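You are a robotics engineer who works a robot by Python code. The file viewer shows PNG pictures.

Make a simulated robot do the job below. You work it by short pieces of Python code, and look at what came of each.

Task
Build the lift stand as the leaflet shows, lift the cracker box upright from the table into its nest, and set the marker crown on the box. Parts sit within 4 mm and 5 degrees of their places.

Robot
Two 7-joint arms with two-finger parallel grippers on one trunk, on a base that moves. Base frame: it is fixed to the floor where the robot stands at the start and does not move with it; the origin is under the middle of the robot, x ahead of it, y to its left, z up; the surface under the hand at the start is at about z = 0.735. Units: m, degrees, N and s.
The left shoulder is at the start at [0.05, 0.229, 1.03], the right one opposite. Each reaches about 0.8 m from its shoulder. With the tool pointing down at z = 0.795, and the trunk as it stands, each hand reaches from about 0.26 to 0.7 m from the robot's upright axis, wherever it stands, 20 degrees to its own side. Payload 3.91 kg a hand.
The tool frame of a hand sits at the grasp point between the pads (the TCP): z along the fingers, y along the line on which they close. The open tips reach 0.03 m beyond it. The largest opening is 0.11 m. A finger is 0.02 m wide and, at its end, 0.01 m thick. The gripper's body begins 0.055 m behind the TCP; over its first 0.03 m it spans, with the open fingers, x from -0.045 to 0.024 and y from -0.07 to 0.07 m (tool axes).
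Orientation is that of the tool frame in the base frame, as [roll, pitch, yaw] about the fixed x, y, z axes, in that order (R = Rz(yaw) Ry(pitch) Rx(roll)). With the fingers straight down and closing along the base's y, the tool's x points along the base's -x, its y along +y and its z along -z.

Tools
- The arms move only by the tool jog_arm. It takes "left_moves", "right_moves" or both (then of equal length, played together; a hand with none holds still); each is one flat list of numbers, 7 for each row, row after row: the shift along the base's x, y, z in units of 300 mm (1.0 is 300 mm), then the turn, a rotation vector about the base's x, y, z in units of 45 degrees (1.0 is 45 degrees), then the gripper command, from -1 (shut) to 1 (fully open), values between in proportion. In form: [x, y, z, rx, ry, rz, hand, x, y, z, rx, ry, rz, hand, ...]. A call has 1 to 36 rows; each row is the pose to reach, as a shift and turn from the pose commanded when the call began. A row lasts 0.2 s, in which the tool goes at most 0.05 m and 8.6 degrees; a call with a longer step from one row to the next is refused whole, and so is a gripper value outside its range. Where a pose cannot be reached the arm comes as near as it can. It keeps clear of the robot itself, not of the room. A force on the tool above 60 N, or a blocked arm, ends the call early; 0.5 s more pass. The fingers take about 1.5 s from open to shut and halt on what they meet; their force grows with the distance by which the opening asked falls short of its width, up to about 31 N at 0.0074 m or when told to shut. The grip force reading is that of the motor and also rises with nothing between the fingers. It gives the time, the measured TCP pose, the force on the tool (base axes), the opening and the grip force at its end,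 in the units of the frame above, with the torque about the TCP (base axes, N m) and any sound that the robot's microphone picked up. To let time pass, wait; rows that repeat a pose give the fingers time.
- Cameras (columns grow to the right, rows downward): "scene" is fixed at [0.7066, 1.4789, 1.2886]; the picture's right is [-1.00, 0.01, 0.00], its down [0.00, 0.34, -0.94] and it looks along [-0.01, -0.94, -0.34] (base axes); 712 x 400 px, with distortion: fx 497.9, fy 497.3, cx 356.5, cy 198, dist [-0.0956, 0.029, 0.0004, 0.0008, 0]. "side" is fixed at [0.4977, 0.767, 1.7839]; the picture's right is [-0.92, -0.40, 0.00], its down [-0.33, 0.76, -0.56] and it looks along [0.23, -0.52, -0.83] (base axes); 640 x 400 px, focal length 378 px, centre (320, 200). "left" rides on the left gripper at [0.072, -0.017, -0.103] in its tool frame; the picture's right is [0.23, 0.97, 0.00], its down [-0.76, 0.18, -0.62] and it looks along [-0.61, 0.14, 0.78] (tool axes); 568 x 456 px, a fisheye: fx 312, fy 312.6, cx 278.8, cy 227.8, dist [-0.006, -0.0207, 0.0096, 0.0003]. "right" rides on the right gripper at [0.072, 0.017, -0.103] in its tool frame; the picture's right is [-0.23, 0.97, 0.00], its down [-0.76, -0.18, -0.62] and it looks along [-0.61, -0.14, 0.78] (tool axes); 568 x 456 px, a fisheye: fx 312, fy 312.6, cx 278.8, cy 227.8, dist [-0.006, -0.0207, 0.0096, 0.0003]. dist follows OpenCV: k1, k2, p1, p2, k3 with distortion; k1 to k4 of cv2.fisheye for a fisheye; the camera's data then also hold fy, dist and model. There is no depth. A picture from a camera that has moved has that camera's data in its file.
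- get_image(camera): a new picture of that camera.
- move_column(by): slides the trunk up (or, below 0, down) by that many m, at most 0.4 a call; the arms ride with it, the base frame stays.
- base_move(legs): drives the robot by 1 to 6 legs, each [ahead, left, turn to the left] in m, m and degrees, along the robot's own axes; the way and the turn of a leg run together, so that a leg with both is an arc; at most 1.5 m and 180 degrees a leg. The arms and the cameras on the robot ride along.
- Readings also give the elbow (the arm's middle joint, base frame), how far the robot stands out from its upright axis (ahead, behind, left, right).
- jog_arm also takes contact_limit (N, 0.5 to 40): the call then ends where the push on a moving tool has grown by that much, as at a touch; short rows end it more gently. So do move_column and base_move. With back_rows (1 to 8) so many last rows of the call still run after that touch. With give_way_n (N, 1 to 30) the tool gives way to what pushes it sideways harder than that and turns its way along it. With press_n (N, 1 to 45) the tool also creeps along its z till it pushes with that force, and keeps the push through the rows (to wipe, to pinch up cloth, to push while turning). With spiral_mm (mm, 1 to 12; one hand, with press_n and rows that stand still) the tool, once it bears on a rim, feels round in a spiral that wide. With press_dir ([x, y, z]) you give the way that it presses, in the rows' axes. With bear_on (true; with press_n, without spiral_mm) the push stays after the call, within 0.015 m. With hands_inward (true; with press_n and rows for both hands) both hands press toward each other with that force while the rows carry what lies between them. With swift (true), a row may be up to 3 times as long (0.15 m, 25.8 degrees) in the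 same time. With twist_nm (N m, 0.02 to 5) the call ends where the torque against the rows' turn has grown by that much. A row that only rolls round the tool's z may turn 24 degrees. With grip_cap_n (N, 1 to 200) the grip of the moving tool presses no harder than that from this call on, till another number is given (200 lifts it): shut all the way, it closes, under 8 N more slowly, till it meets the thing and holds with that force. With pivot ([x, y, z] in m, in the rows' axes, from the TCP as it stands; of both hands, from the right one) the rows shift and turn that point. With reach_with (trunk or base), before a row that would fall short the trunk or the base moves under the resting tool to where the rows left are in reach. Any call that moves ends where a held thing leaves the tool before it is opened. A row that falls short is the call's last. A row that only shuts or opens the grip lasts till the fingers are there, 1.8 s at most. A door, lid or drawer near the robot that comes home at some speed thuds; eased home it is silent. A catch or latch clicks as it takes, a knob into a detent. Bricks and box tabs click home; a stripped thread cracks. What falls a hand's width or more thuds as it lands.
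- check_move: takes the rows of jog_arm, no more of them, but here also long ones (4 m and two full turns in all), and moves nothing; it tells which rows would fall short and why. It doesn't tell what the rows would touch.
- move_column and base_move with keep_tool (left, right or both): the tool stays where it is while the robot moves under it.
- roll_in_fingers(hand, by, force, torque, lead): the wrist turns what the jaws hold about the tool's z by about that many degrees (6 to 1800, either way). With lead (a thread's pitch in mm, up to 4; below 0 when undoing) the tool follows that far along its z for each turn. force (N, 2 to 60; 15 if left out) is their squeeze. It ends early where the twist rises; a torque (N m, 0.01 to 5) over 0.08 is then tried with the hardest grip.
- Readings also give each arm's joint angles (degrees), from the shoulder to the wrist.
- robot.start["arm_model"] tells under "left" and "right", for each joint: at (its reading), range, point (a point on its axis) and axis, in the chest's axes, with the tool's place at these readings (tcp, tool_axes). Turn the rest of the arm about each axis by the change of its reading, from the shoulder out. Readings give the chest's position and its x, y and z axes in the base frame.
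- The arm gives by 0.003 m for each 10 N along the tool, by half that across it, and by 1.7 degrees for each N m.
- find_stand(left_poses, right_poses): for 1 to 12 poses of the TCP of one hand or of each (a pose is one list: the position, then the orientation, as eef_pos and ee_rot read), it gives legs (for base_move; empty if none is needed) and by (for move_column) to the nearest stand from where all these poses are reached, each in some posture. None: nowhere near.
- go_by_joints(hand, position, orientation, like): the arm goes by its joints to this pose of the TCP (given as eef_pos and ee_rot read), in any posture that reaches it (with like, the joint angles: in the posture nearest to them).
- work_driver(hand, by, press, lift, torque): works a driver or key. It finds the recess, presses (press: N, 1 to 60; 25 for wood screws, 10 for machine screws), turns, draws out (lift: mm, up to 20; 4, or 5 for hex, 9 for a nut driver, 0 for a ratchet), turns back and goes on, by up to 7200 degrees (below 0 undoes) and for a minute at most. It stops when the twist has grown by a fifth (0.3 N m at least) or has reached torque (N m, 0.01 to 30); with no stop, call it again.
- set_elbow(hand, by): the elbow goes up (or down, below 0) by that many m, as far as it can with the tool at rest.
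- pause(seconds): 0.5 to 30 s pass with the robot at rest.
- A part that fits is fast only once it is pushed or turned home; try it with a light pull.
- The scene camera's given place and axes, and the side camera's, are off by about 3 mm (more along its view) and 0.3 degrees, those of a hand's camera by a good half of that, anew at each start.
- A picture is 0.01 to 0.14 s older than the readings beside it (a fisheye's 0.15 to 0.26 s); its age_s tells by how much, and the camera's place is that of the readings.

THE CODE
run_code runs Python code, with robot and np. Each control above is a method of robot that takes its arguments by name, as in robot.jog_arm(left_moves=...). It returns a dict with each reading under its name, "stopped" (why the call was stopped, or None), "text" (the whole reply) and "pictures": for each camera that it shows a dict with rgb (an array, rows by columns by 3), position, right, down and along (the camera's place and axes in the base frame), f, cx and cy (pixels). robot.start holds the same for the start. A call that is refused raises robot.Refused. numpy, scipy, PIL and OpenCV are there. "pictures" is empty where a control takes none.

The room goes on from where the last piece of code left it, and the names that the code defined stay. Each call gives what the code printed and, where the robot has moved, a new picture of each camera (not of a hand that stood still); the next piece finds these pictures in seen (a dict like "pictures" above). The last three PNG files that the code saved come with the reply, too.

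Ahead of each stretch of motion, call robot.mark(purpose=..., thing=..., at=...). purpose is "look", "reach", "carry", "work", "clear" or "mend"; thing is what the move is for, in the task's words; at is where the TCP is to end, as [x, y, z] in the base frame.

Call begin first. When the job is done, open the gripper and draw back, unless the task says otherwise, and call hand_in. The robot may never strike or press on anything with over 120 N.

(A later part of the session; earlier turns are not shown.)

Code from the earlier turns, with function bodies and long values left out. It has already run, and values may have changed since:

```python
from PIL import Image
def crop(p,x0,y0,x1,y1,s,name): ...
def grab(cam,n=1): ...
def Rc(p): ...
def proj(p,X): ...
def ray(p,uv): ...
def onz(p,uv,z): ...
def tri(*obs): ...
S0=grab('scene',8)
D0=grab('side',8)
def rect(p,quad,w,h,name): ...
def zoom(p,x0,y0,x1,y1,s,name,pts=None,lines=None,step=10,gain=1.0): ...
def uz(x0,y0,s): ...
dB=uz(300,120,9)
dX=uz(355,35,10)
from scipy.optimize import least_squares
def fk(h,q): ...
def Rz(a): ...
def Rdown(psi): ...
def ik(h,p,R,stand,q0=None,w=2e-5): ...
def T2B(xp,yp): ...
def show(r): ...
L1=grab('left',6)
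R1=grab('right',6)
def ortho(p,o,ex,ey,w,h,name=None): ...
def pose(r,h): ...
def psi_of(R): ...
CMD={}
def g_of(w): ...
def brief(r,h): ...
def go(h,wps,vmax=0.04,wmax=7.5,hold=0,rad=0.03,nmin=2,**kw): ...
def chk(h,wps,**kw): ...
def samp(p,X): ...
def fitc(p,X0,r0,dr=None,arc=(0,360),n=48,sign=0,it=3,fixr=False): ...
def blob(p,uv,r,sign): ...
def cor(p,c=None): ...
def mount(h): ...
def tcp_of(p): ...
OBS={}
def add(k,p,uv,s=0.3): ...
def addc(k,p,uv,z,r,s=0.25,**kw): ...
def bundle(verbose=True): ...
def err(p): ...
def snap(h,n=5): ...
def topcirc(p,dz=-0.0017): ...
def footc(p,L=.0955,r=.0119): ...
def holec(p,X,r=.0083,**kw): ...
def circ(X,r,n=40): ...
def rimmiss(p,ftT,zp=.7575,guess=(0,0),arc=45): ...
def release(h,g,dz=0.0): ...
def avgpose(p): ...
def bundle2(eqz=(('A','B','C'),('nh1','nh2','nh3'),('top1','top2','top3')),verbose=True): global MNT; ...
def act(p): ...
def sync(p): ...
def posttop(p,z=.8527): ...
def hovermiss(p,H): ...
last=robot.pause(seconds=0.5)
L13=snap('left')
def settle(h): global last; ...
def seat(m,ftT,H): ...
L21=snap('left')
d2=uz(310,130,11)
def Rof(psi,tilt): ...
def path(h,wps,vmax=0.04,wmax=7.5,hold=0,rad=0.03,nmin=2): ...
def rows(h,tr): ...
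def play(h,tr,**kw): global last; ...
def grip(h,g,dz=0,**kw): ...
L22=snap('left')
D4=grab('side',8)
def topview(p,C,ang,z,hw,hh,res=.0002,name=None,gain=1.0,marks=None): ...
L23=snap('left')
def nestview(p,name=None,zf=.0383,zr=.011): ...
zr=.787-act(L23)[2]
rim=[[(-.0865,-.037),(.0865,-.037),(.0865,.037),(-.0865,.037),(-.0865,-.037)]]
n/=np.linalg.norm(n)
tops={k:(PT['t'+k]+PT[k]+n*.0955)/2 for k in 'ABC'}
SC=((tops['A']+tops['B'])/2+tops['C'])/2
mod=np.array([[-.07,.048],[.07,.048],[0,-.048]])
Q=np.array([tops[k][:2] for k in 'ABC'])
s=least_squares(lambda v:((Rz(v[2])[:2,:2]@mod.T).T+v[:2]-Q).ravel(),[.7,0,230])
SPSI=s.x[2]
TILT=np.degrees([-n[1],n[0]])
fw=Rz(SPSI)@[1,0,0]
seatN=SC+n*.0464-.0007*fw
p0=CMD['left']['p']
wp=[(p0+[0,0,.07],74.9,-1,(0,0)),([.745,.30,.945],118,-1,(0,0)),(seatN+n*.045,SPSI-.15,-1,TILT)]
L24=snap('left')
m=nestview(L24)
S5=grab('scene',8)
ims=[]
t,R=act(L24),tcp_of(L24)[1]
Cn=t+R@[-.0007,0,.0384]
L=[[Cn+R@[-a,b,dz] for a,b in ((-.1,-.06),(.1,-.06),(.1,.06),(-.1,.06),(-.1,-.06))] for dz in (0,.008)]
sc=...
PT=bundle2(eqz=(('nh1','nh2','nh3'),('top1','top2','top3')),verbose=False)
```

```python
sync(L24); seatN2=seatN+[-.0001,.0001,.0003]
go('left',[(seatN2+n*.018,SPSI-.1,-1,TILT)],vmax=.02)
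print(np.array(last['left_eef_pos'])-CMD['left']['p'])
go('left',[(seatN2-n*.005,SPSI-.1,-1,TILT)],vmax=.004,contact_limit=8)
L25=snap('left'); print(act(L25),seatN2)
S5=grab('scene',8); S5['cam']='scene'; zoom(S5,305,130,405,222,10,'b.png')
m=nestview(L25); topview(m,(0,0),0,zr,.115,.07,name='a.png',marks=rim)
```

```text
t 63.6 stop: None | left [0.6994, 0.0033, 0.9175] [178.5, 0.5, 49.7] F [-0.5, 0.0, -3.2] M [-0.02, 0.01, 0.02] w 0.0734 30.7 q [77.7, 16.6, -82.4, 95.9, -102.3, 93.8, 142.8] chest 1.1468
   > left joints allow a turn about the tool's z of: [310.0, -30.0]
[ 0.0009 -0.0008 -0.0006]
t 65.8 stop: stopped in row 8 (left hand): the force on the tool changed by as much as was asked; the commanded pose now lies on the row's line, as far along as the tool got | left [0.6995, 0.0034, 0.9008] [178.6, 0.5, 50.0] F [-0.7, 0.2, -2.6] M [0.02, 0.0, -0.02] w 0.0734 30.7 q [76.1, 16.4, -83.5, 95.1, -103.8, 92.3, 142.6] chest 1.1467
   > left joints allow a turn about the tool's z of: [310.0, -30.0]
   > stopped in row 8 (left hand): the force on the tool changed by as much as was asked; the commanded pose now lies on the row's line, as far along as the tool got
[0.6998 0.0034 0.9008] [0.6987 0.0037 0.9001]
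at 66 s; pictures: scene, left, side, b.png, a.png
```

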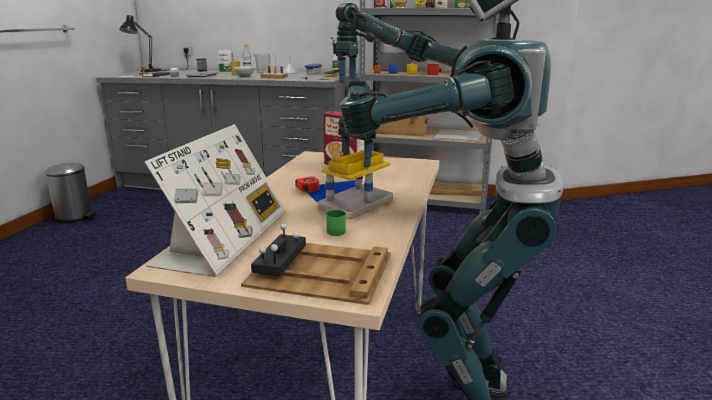

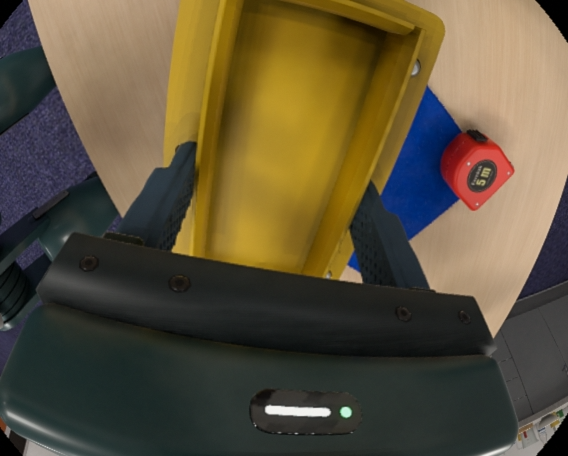

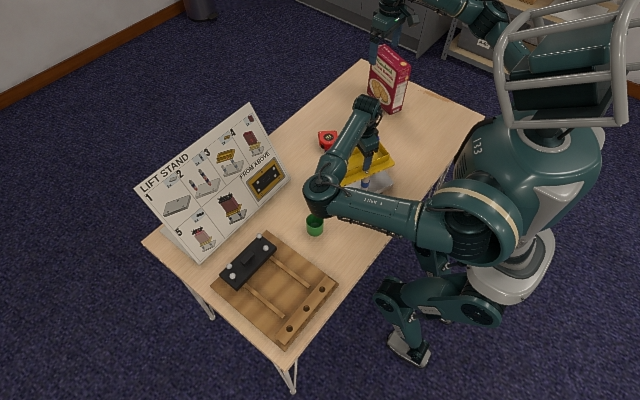

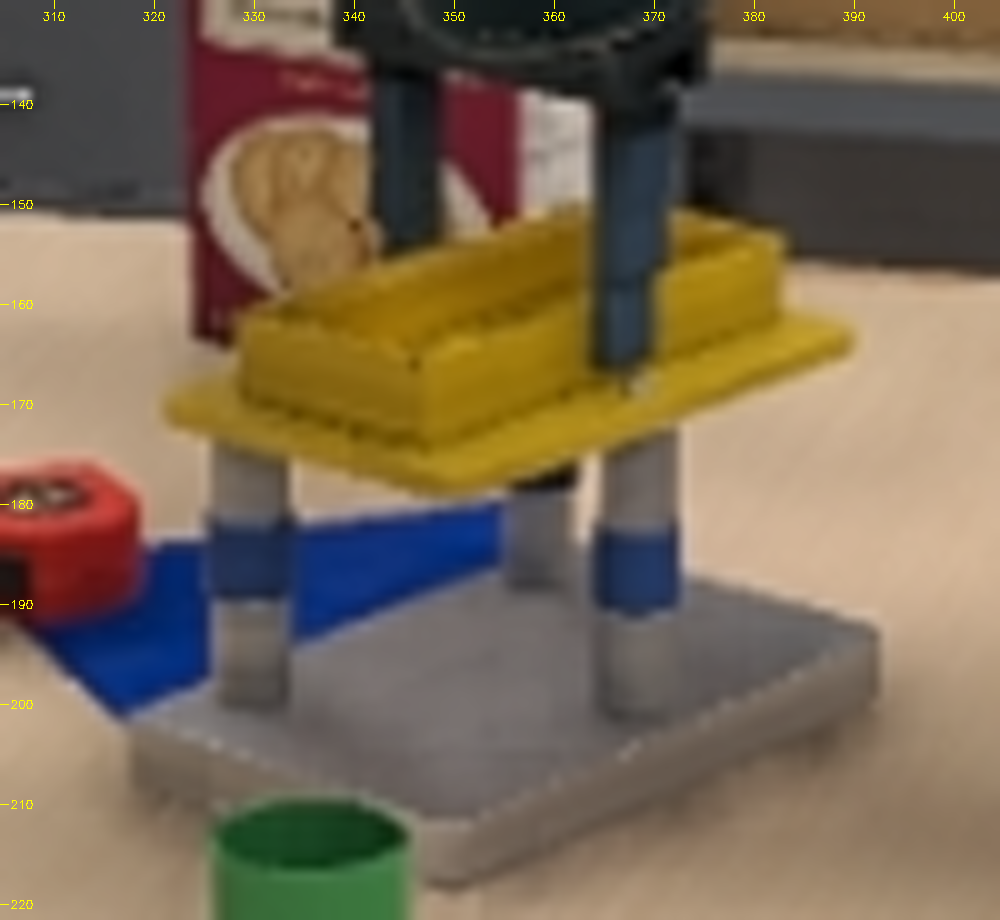

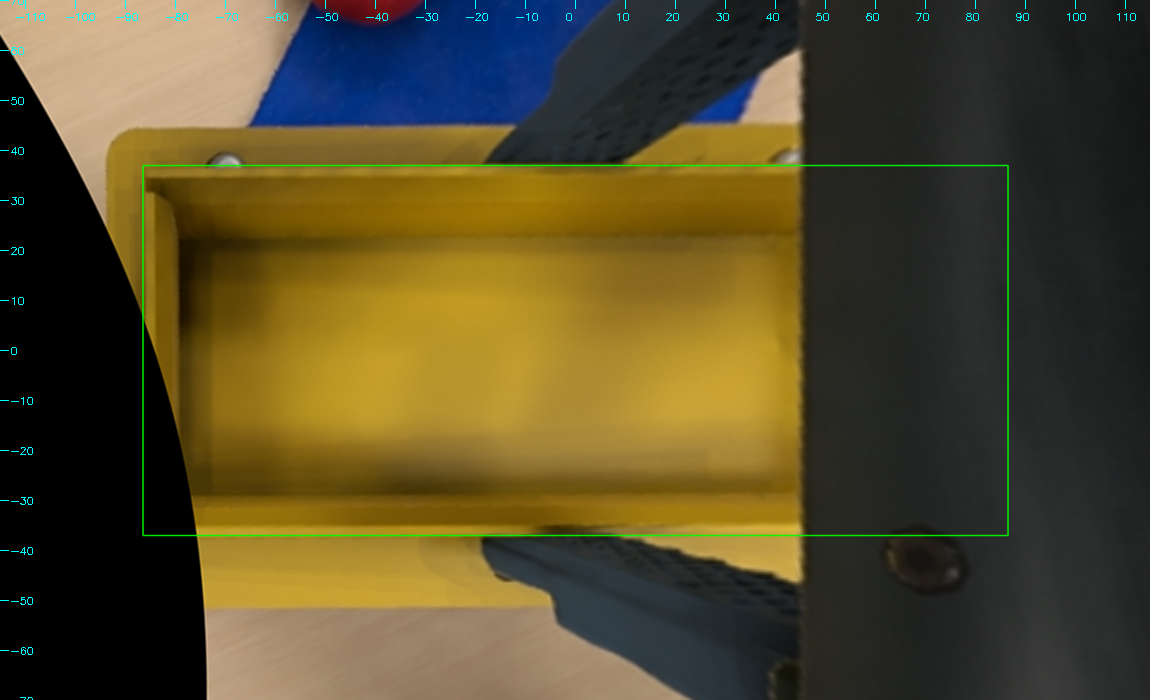

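```python
def stretch(h,tr,n):
    c=CMD[h]; full=np.vstack([np.r_[c['p'],c['psi'],c['g'],c['tilt']],tr]); u=np.linspace(0,len(tr),n+1)[1:]
    return np.stack([np.interp(u,np.arange(len(full)),full[:,k]) for k in range(7)],1)
def play2(tl,tr_,hold=0,check=False,**kw):
    global last
    n=max(len(tl),len(tr_)); T={'left':stretch('left',tl,n),'right':stretch('right',tr_,n)}
    T={h:np.vstack([t]+[t[-1:]]*hold) for h,t in T.items()}
    a=dict(left_moves=rows('left',T['left']),right_moves=rows('right',T['right']))
    txt=robot.check_move(**a)['text']; print(n,txt)
    if check or 'every row is in reach' not in txt: return
    r=robot.jog_arm(**a,**kw); last=r
    for h in T:
        k=T[h][-1]; CMD[h]=dict(p=np.array(k[:3]),psi=k[3],g=k[4],tilt=np.array(k[5:7]))
        if r['stopped']: CMD[h]['p']=pose(r,h)[0]
        brief(r,h)
robot.mark(purpose='clear',thing='nest',at=[.698,.005,.96])
grip('left',g_of(.092))
assert last['left_gripper_width']>.085
L26=snap('left'); sync(L26); R2=snap('right'); print(act(R2),CMD['right']); sync(R2)
BX=np.array([.7445,-.4416]); CC=np.array([.8828,.4131]); p0=CMD['left']['p']
tl=path('left',[(p0+[0,0,.08],SPSI,g_of(.092),(0,0)),([.85,.36,.95],100,g_of(.06)),([*CC,.87],74.8,g_of(.05))],rad=.03)
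tr_=path('right',[([*BX,1.06],-35.7,g_of(.1)),([*BX,1.0],-35.7,g_of(.1))],rad=.04)
robot.mark(purpose='reach',thing='cracker box (right hand) and marker crown (left hand)',at=[*BX,.924])
play2(tl,tr_,hold=2)
L27=snap('left'); R3=snap('right'); print(act(L27),act(R3))
S6=grab('scene',8); D6=grab('side',8); S6['cam']='scene'; D6['cam']='side'
topview(cor(avgpose(R3)),BX,-35.7,.944,.1,.05,name='a.png',marks=[[(-.079,-.03),(.079,-.03),(.079,.03),(-.079,.03),(-.079,-.03)]])
topview(cor(avgpose(L27)),CC,74.8,.774,.1,.05,name='b.png',gain=1.8,marks=[[(-.085,-.035),(.085,-.035),(.085,.035),(-.085,.035),(-.085,-.035)]])
zoom(D6,310,115,410,215,10,'c.png')
```

```text
t 66.3 stop: None | left [0.6997, 0.0034, 0.9009] [178.6, 0.5, 50.0] F [-0.4, 0.2, 0.4] M [-0.02, 0.01, 0.0] w 0.0916 0.1 q [76.1, 16.4, -83.5, 95.1, -103.9, 92.3, 142.6] chest 1.1468
   > left joints allow a turn about the tool's z of: [310.0, -30.0]
[ 0.729  -0.2294  1.1239] {'p': array([ 0.7279, -0.2297,  1.126 ]), 'psi': -15.2, 'g': 1.0, 'tilt': array([0., 0.])}
25 every row is in reach
t 72.0 stop: None | left [0.883, 0.413, 0.869] [-179.8, 0.0, -105.2] F [-0.4, 0.1, -1.0] M [-0.01, -0.03, -0.03] w 0.0499 0.0 q [71.5, 61.9, -78.8, 74.7, -97.0, 82.5, -77.4] chest 1.1485
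   > left joints allow a turn about the tool's z of: [90.0, -250.0]
   > right joints allow a turn about the tool's z of: [320.0, -10.0]
t 72.0 stop: None | right [0.7451, -0.4424, 1.0008] [-179.8, 0.2, 144.5] F [0.8, -0.1, -0.1] M [0.0, 0.0, -0.03] w 0.1005 0.0 q [94.0, 42.0, -88.8, 47.6, -90.6, 94.9, -154.1] chest 1.1485
   > left joints allow a turn about the tool's z of: [90.0, -250.0]
   > right joints allow a turn about the tool's z of: [320.0, -10.0]
[0.8827 0.4129 0.8694] [ 0.7448 -0.4428  1.0008]
at 72 s; pictures: scene, right, left, side, a.png, b.png, c.png
```

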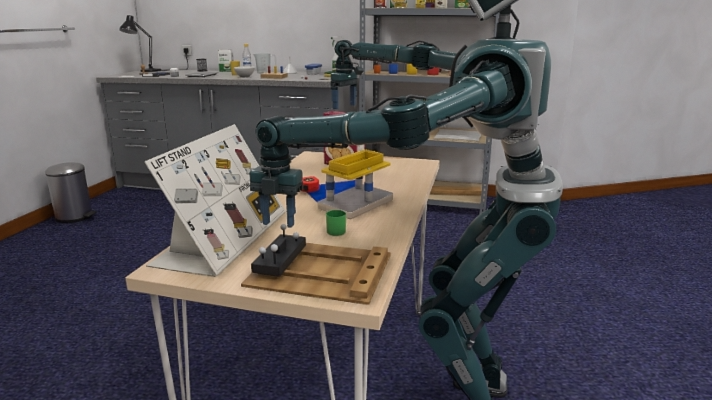

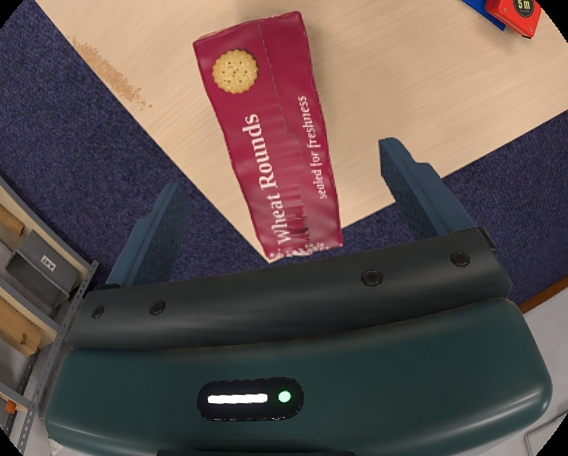

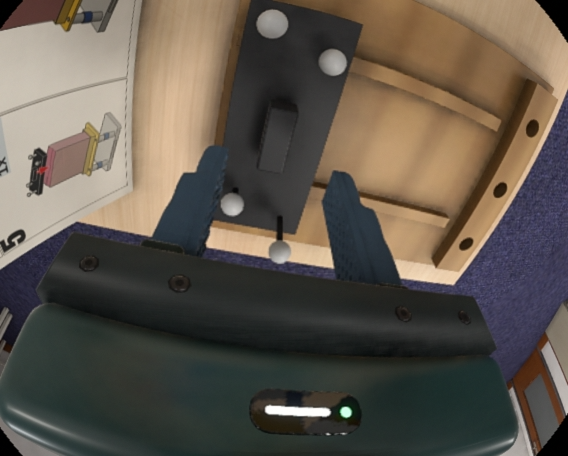

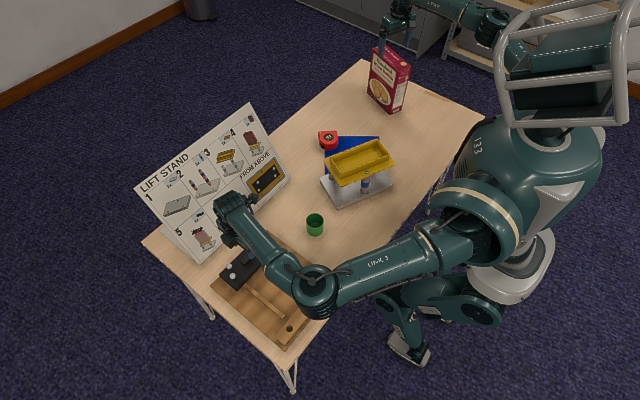

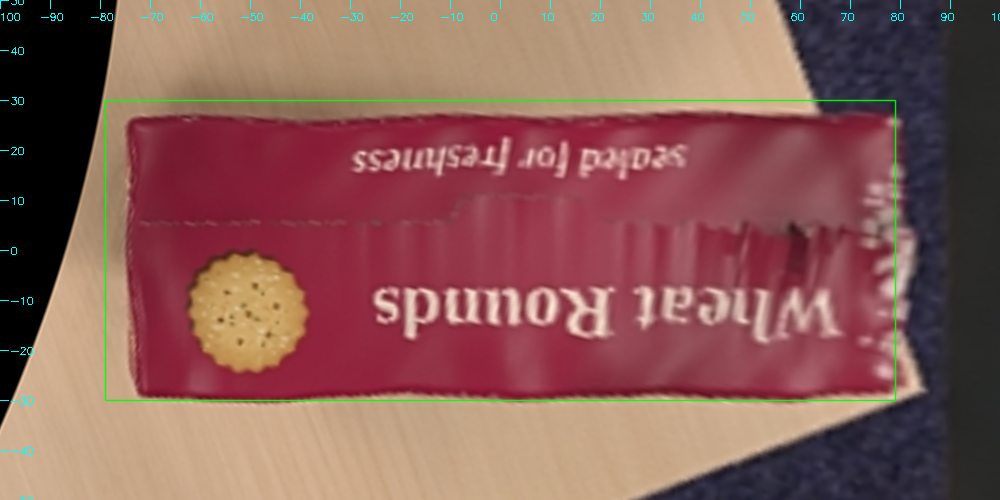

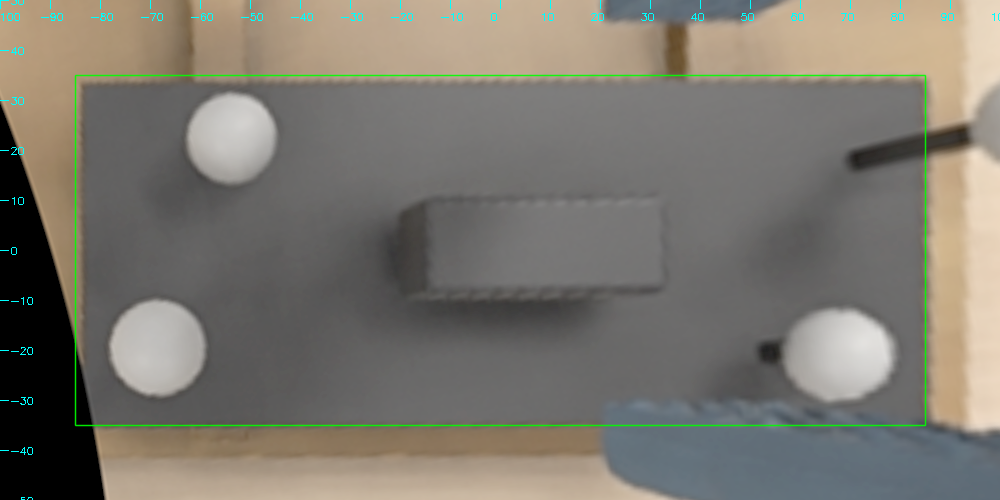

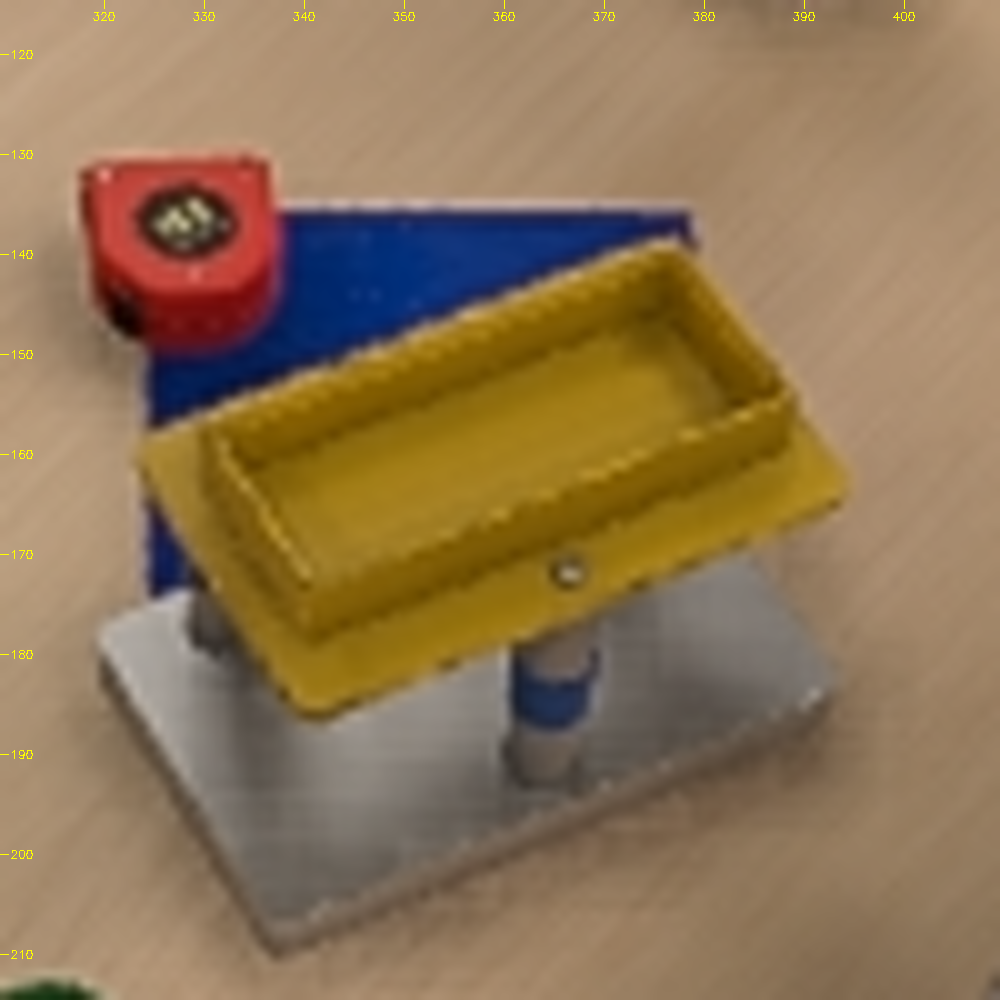

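```python
q3=cor(avgpose(R3)); q1=cor(avgpose(R2))
X3=np.r_[BX,.944]+Rz(-35.7)@[-.0503,-.0125,0]
u3=proj(q3,X3)[0]; Xc,e=tri((q3,u3),(q1,(112.5,163.5)),(cor(D0),dX(486,288))); print(Xc,e)
def cub(C,ang,L,Wd,z0,z1):
    c=[np.r_[C,0]+Rz(ang)@[a*L/2,b*Wd/2,0] for a,b in ((-1,-1),(1,-1),(1,1),(-1,1),(-1,-1))]; o=[]
    den=lambda a,b:np.linspace(a,b,12)
    for z in (z0,z1):
        for a,b in zip(c[:-1],c[1:]): o.append(den(a+[0,0,z],b+[0,0,z]))
    for a in c[:4]: o.append(den(a+[0,0,z0],a+[0,0,z1]))
    return o
BX2=BX+(Rz(-35.7)@[.004,-.0017,0])[:2]
cb=cub(BX2,-35.6,.158,.058,.735,.943)
zoom(R2,85,80,215,250,6,'a.png',lines=[proj(q1,l) for l in cb])
zoom(D0,355,35,425,125,10,'b.png',lines=[proj(cor(D0),l) for l in cb])
zoom(S0,310,100,380,180,11,'c.png',lines=[proj(cor(S0),l) for l in cb])
```

```text
[ 0.6951 -0.4229  0.9427] [array([-2.17, -1.17]), array([0.54, 0.58]), array([-0.11,  0.01])]
at 72 s; pictures: a.png, b.png, c.png
```

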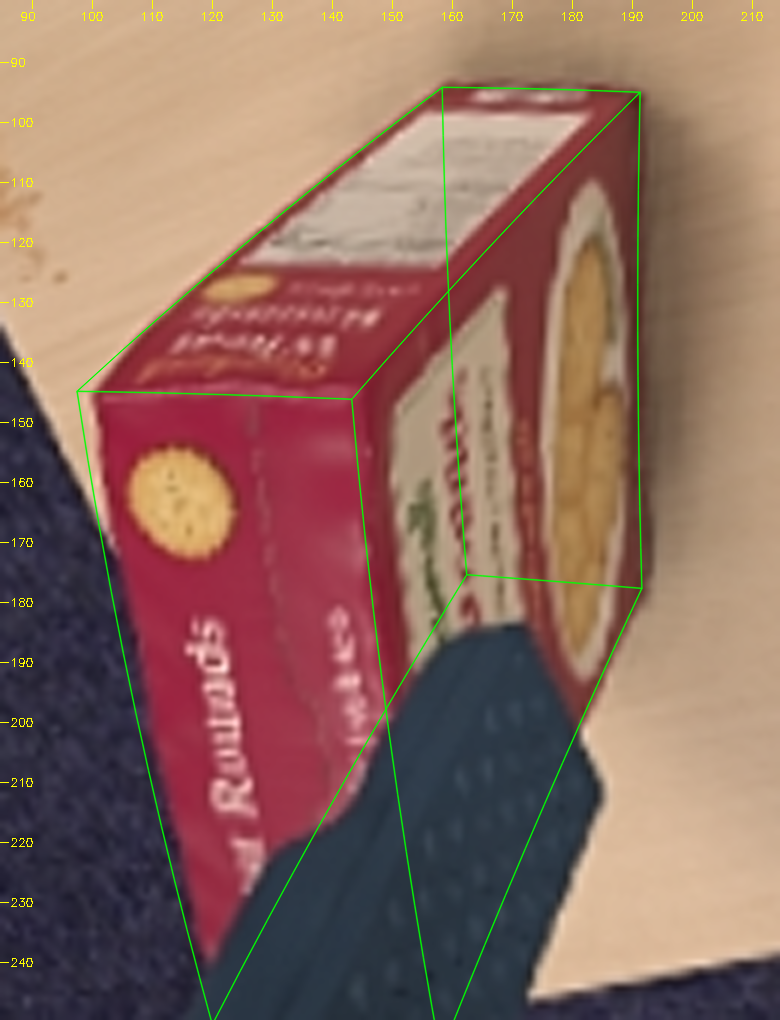

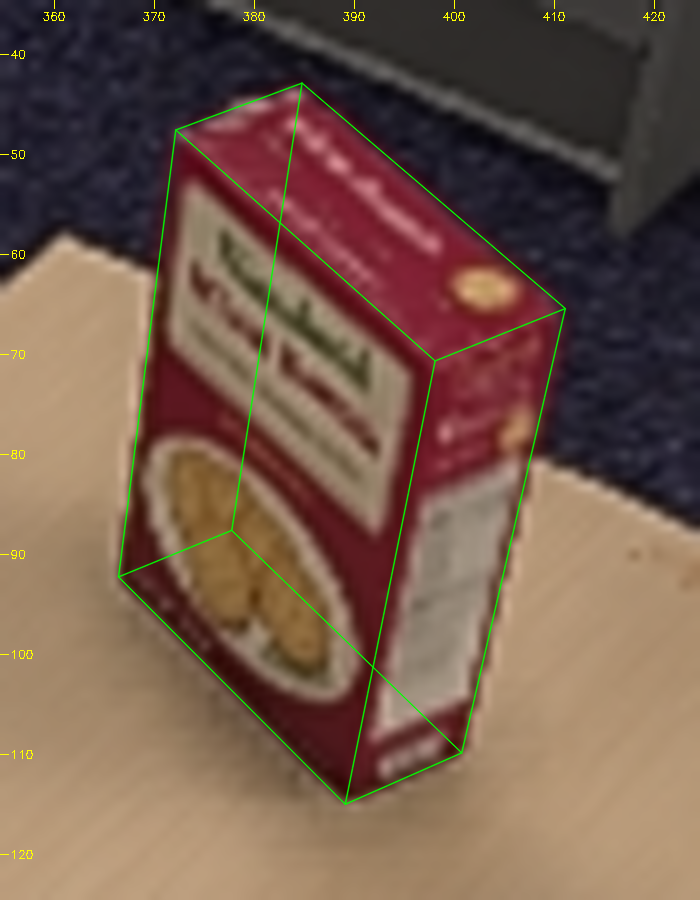

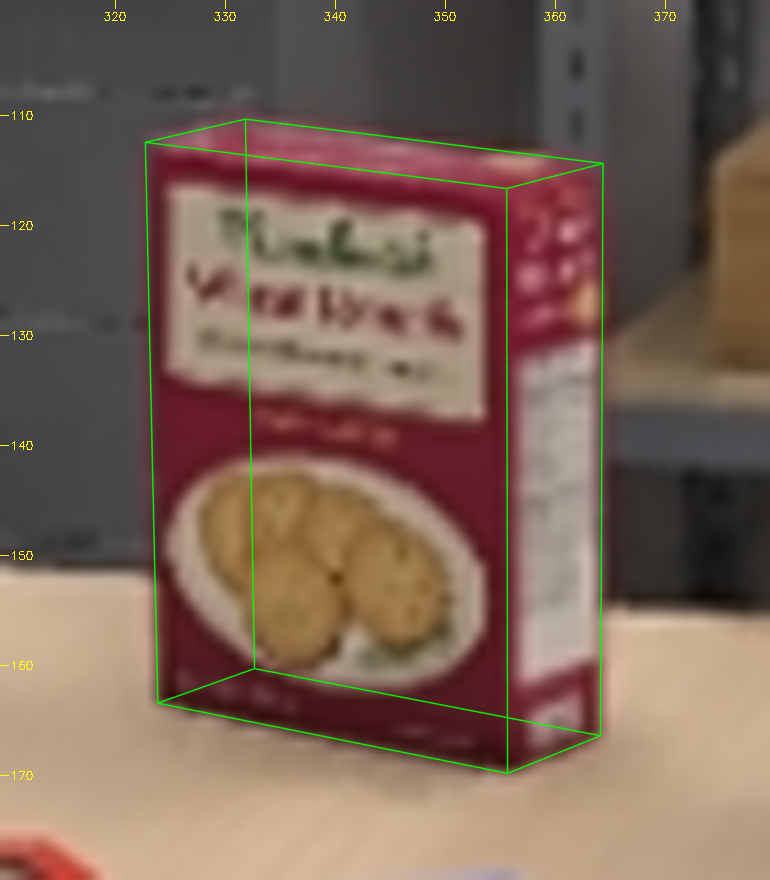

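```python
sync(R3); sync(L27)
BX2=BX+(Rz(-35.7)@[.0035,-.0014,0])[:2]
robot.mark(purpose='reach',thing='cracker box',at=[*BX2,.922])
go('right',[([*BX2,.975],-35.7,g_of(.09)),([*BX2,.922],-35.7,g_of(.085))],vmax=.028,rad=.01)
grip('right',-1,grip_cap_n=22)
R4=snap('right'); print(act(R4))
bxm=[[(-.079,-.029),(.079,-.029),(.079,.029),(-.079,.029),(-.079,-.029)]]
topview(nestview(R4),(0,0),0,.942-act(R4)[2],.1,.05,name='a.png',marks=bxm)
```

```text
t 73.4 stop: None | right [0.745, -0.4435, 0.9221] [-179.9, -0.1, 144.5] F [0.6, 0.1, -0.7] M [0.01, 0.0, 0.0] w 0.0848 0.1 q [85.9, 41.7, -89.3, 46.8, -91.1, 86.6, -154.6] chest 1.1485
   > right joints allow a turn about the tool's z of: [320.0, -10.0]
t 74.8 stop: None | right [0.7462, -0.4445, 0.9217] [-179.9, 0.0, 144.2] F [0.4, -0.2, -0.4] M [0.05, 0.0, 0.04] w 0.0598 20.0 q [86.0, 41.5, -89.2, 46.4, -91.0, 86.7, -154.5] chest 1.1485
   > right joints allow a turn about the tool's z of: [320.0, -10.0]
[ 0.7461 -0.4446  0.9219]
at 75 s; pictures: scene, right, side, a.png
```

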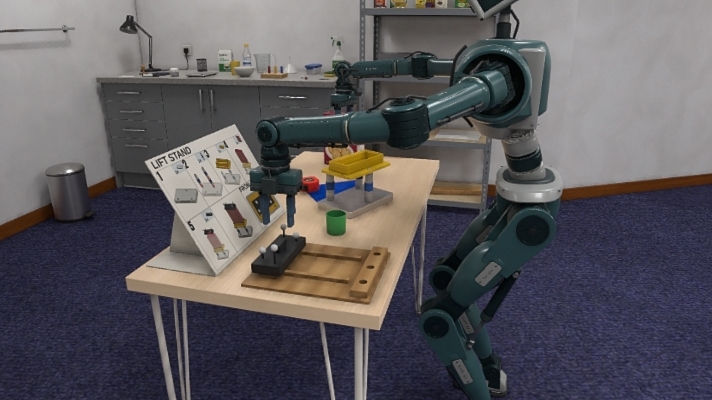

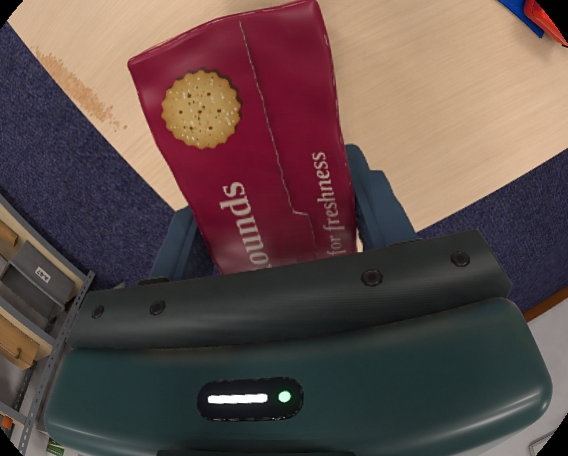

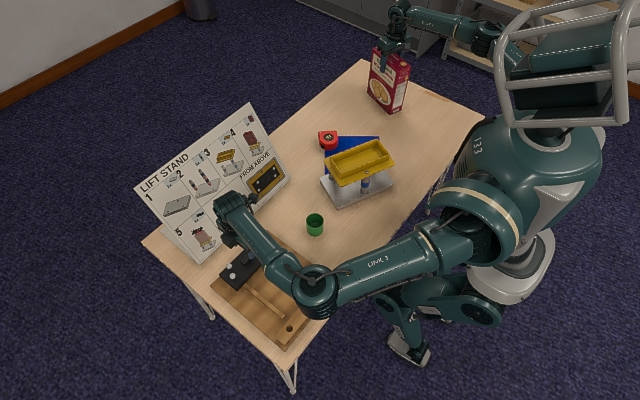

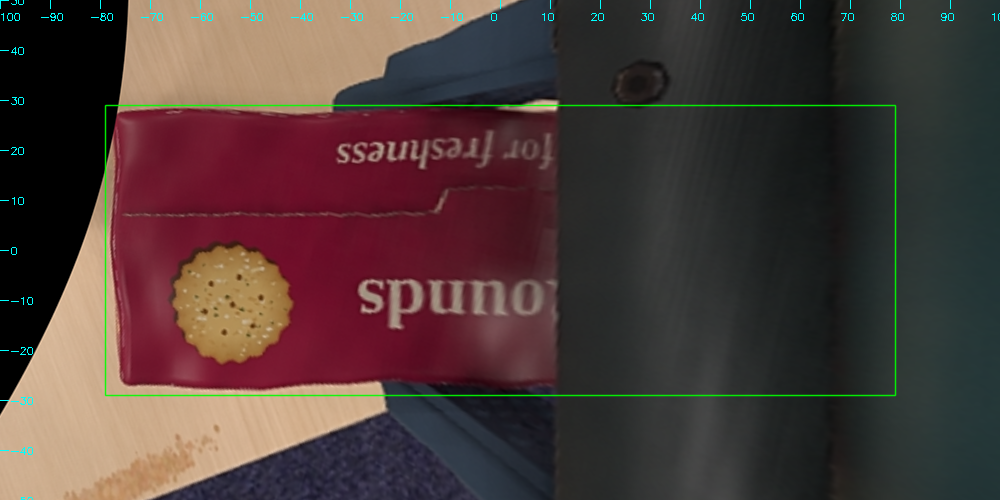

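```python
sync(R4); p0=CMD['right']['p']
SC2=SC+[.0004,-.0001,.0003]
hb=act(R4)[2]-.735; seatB=SC2+n*(.008+hb); print(seatB)
wp=[(p0+[0,0,.06],-35.7,-1,(0,0)),([.725,-.33,1.112],-62,-1,(0,0)),(seatB+n*.062,SPSI-360,-1,TILT)]
chk('right',wp,rad=.04,vmax=.033,wmax=6.5)
robot.mark(purpose='carry',thing='cracker box into the nest',at=list(seatB))
go('right',wp,rad=.04,vmax=.033,wmax=6.5,hold=2)
R5=snap('right'); print(act(R5)-CMD['right']['p'],psi_of(tcp_of(R5)[1]))
topview(nestview(R5),(0,0),0,.942-act(R4)[2],.1,.05,name='a.png',marks=bxm)
S7=grab('scene',8); D7=grab('side',8); S7['cam']='scene'; D7['cam']='side'
def boxlines(t,R,L=.158,Wd=.06,z0=-.02,z1=hb):
    return [np.array([t+R@x for x in l]) for l in cub((0,0),0,L,Wd,z0,z1)]
bl=boxlines(act(R5),avgR(R5)) if 'avgR' in globals() else boxlines(act(R5),tcp_of(R5)[1])
RN=Rof(SPSI,TILT); nl=boxlines(SC2,RN,.173,.074,-.0353,-.0353)
zoom(S7,305,75,405,200,9,'b.png',lines=[proj(cor(S7),l) for l in bl+nl])
zoom(D7,315,80,425,200,9,'c.png',lines=[proj(cor(D7),l) for l in bl+nl])
```

```text
[0.697  0.0066 1.0485]
20 every row is in reach
t 79.3 stop: None | right [0.6956, 0.0075, 1.1101] [178.8, 0.6, 49.9] F [0.3, -0.1, -3.7] M [0.0, 0.01, 0.0] w 0.0598 20.5 q [113.1, 11.8, -91.1, 86.9, -68.7, 95.6, 10.6] chest 1.1483
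   > right joints allow a turn about the tool's z of: [200.0, -180.0]
[-0.0007 -0.0007 -0.0003] -130.08275520322513
at 79 s; pictures: scene, right, side, a.png, b.png, c.png
```

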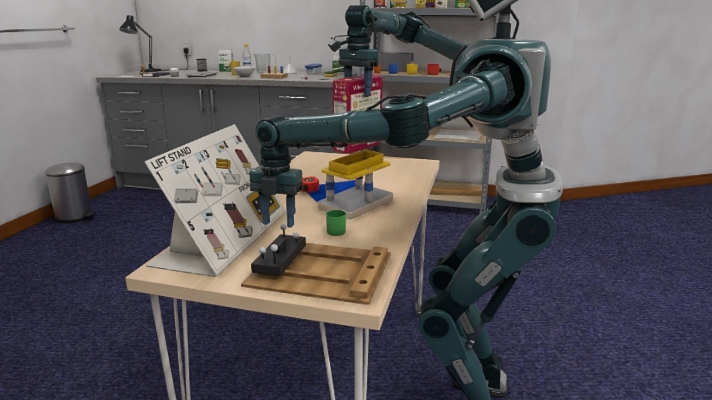

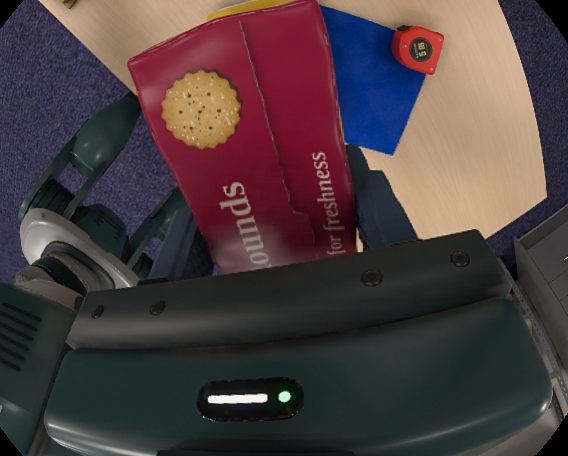

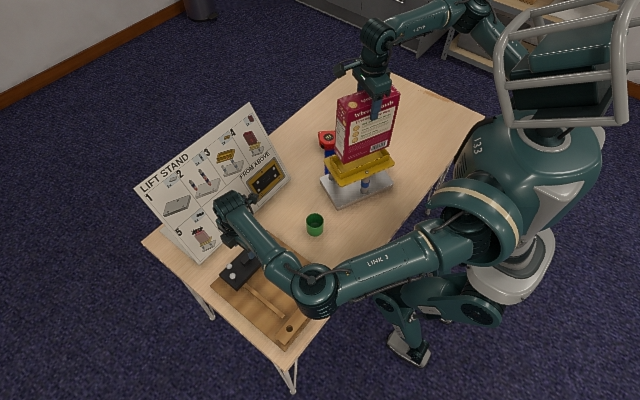

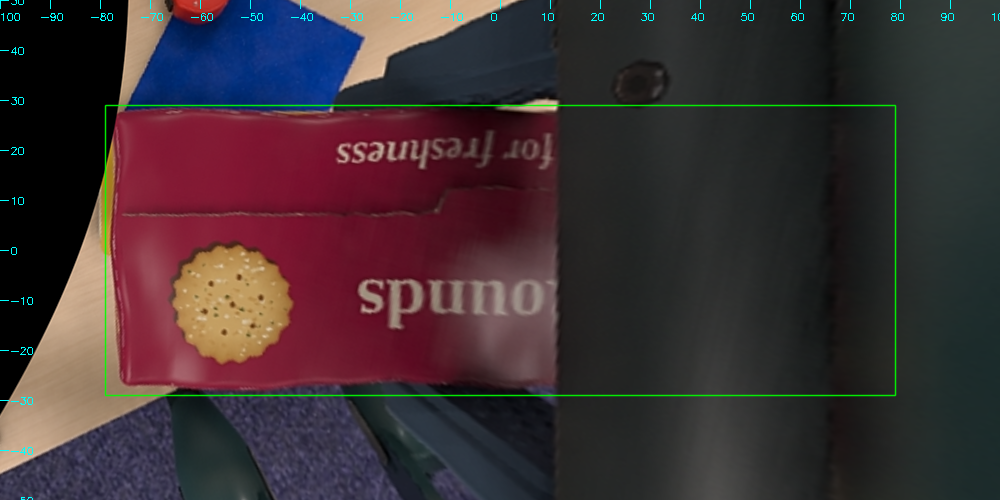

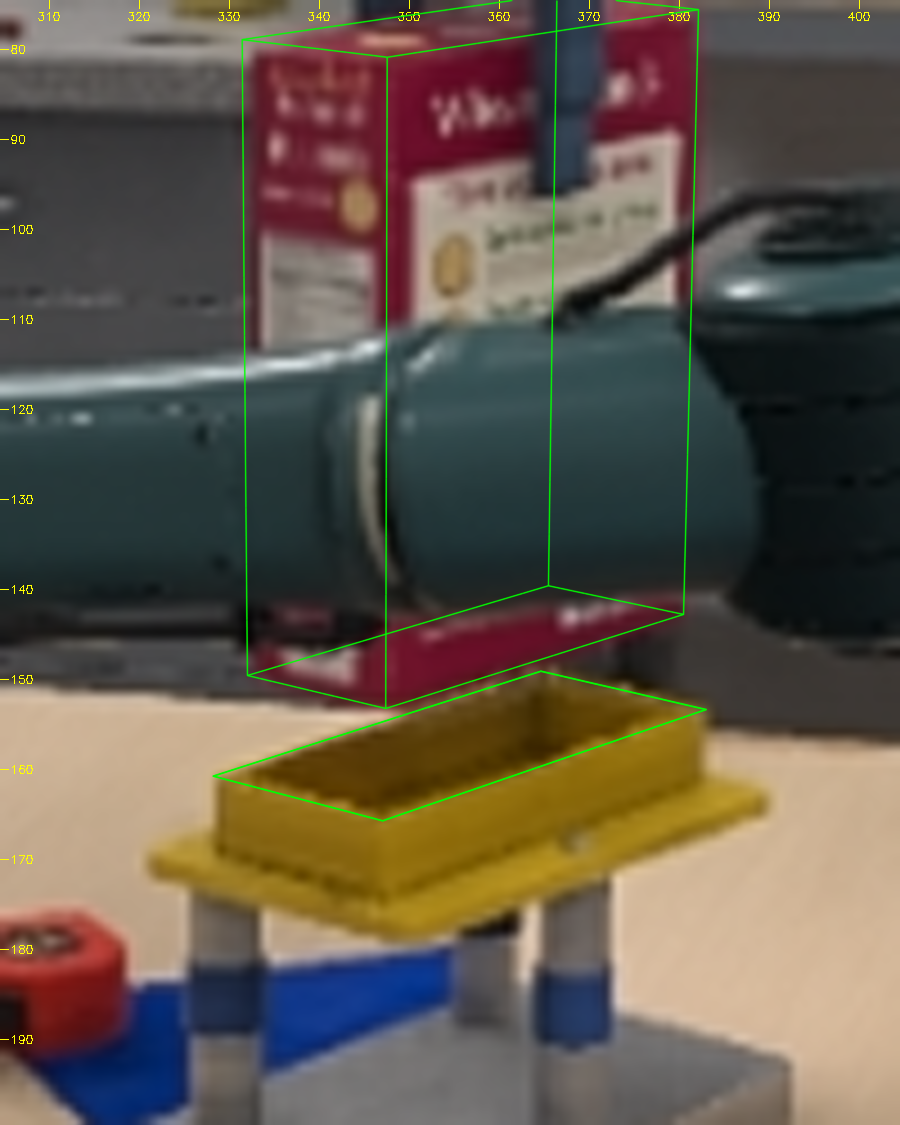

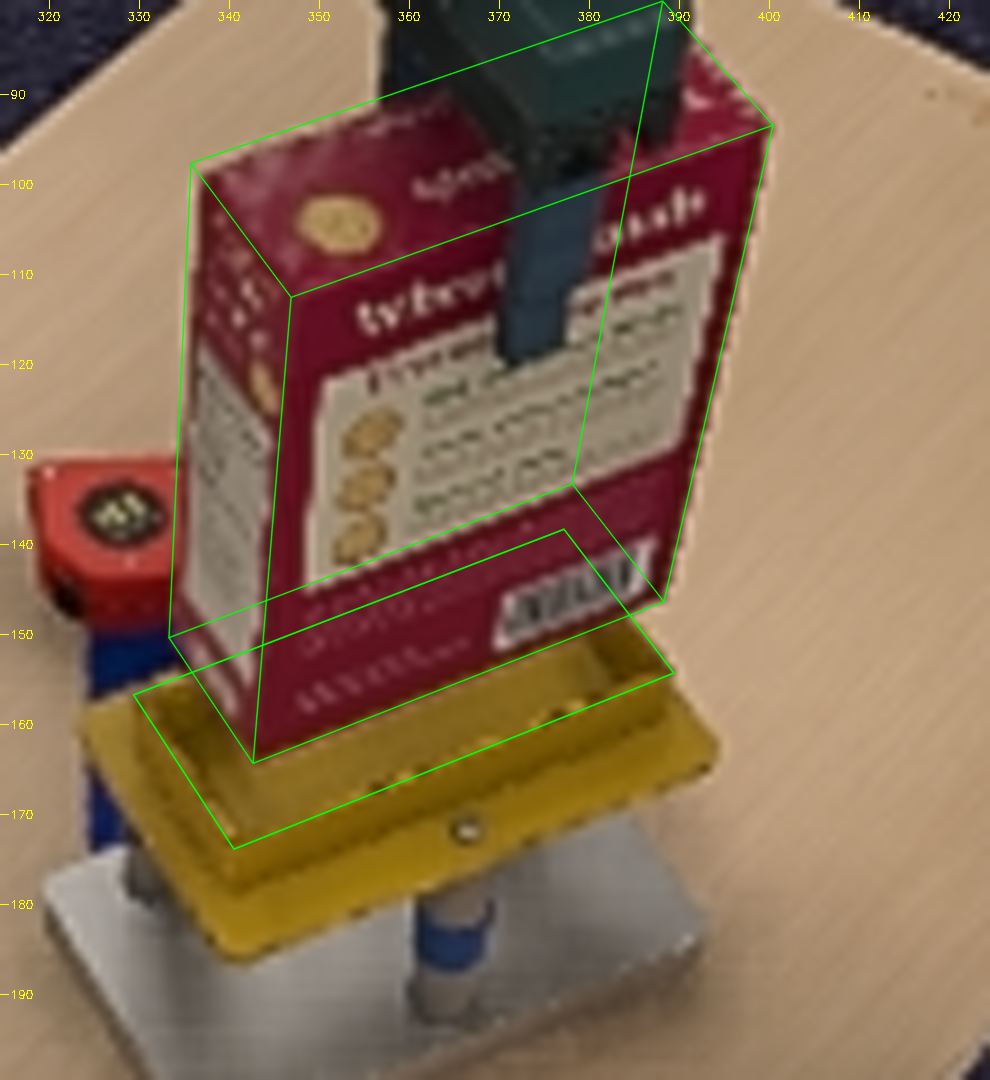

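```python
sync(R5); seatB2=seatB+[.0006,.0004,0]
go('right',[(seatB2+n*.034,SPSI-360,-1,TILT)],vmax=.02)
go('right',[(seatB2-n*.006,SPSI-360,-1,TILT)],vmax=.005,contact_limit=9)
R6=snap('right'); print(act(R6),seatB2)
topview(nestview(R6),(0,0),0,.942-act(R4)[2],.1,.05,name='a.png',marks=bxm)
S7=grab('scene',8); D7=grab('side',8); S7['cam']='scene'; D7['cam']='side'
bl=boxlines(act(R6),tcp_of(R6)[1])
zoom(D7,315,80,425,200,9,'c.png',lines=[proj(cor(D7),l) for l in bl[:4]])
```

```text
t 80.4 stop: None | right [0.698, 0.0071, 1.0823] [178.9, 0.7, 49.9] F [0.7, 0.4, -3.5] M [0.02, 0.02, -0.01] w 0.0598 20.6 q [110.6, 12.1, -92.7, 88.7, -70.9, 93.0, 11.2] chest 1.1483
   > right joints allow a turn about the tool's z of: [190.0, -180.0]
t 83.1 stop: stopped in row 11 (right hand): the force on the tool changed by as much as was asked; the commanded pose now lies on the row's line, as far along as the tool got | right [0.6994, 0.0081, 1.0499] [178.8, 0.5, 49.9] F [-1.1, -1.1, -2.1] M [0.03, -0.07, 0.0] w 0.0598 20.3 q [107.6, 12.5, -94.7, 90.8, -73.9, 89.8, 12.2] chest 1.1482
   > right joints allow a turn about the tool's z of: [190.0, -180.0]
   > stopped in row 11 (right hand): the force on the tool changed by as much as was asked; the commanded pose now lies on the row's line, as far along as the tool got
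[0.699  0.0078 1.0497] [0.6976 0.007  1.0485]
at 83 s; pictures: scene, right, side, a.png, c.png
```

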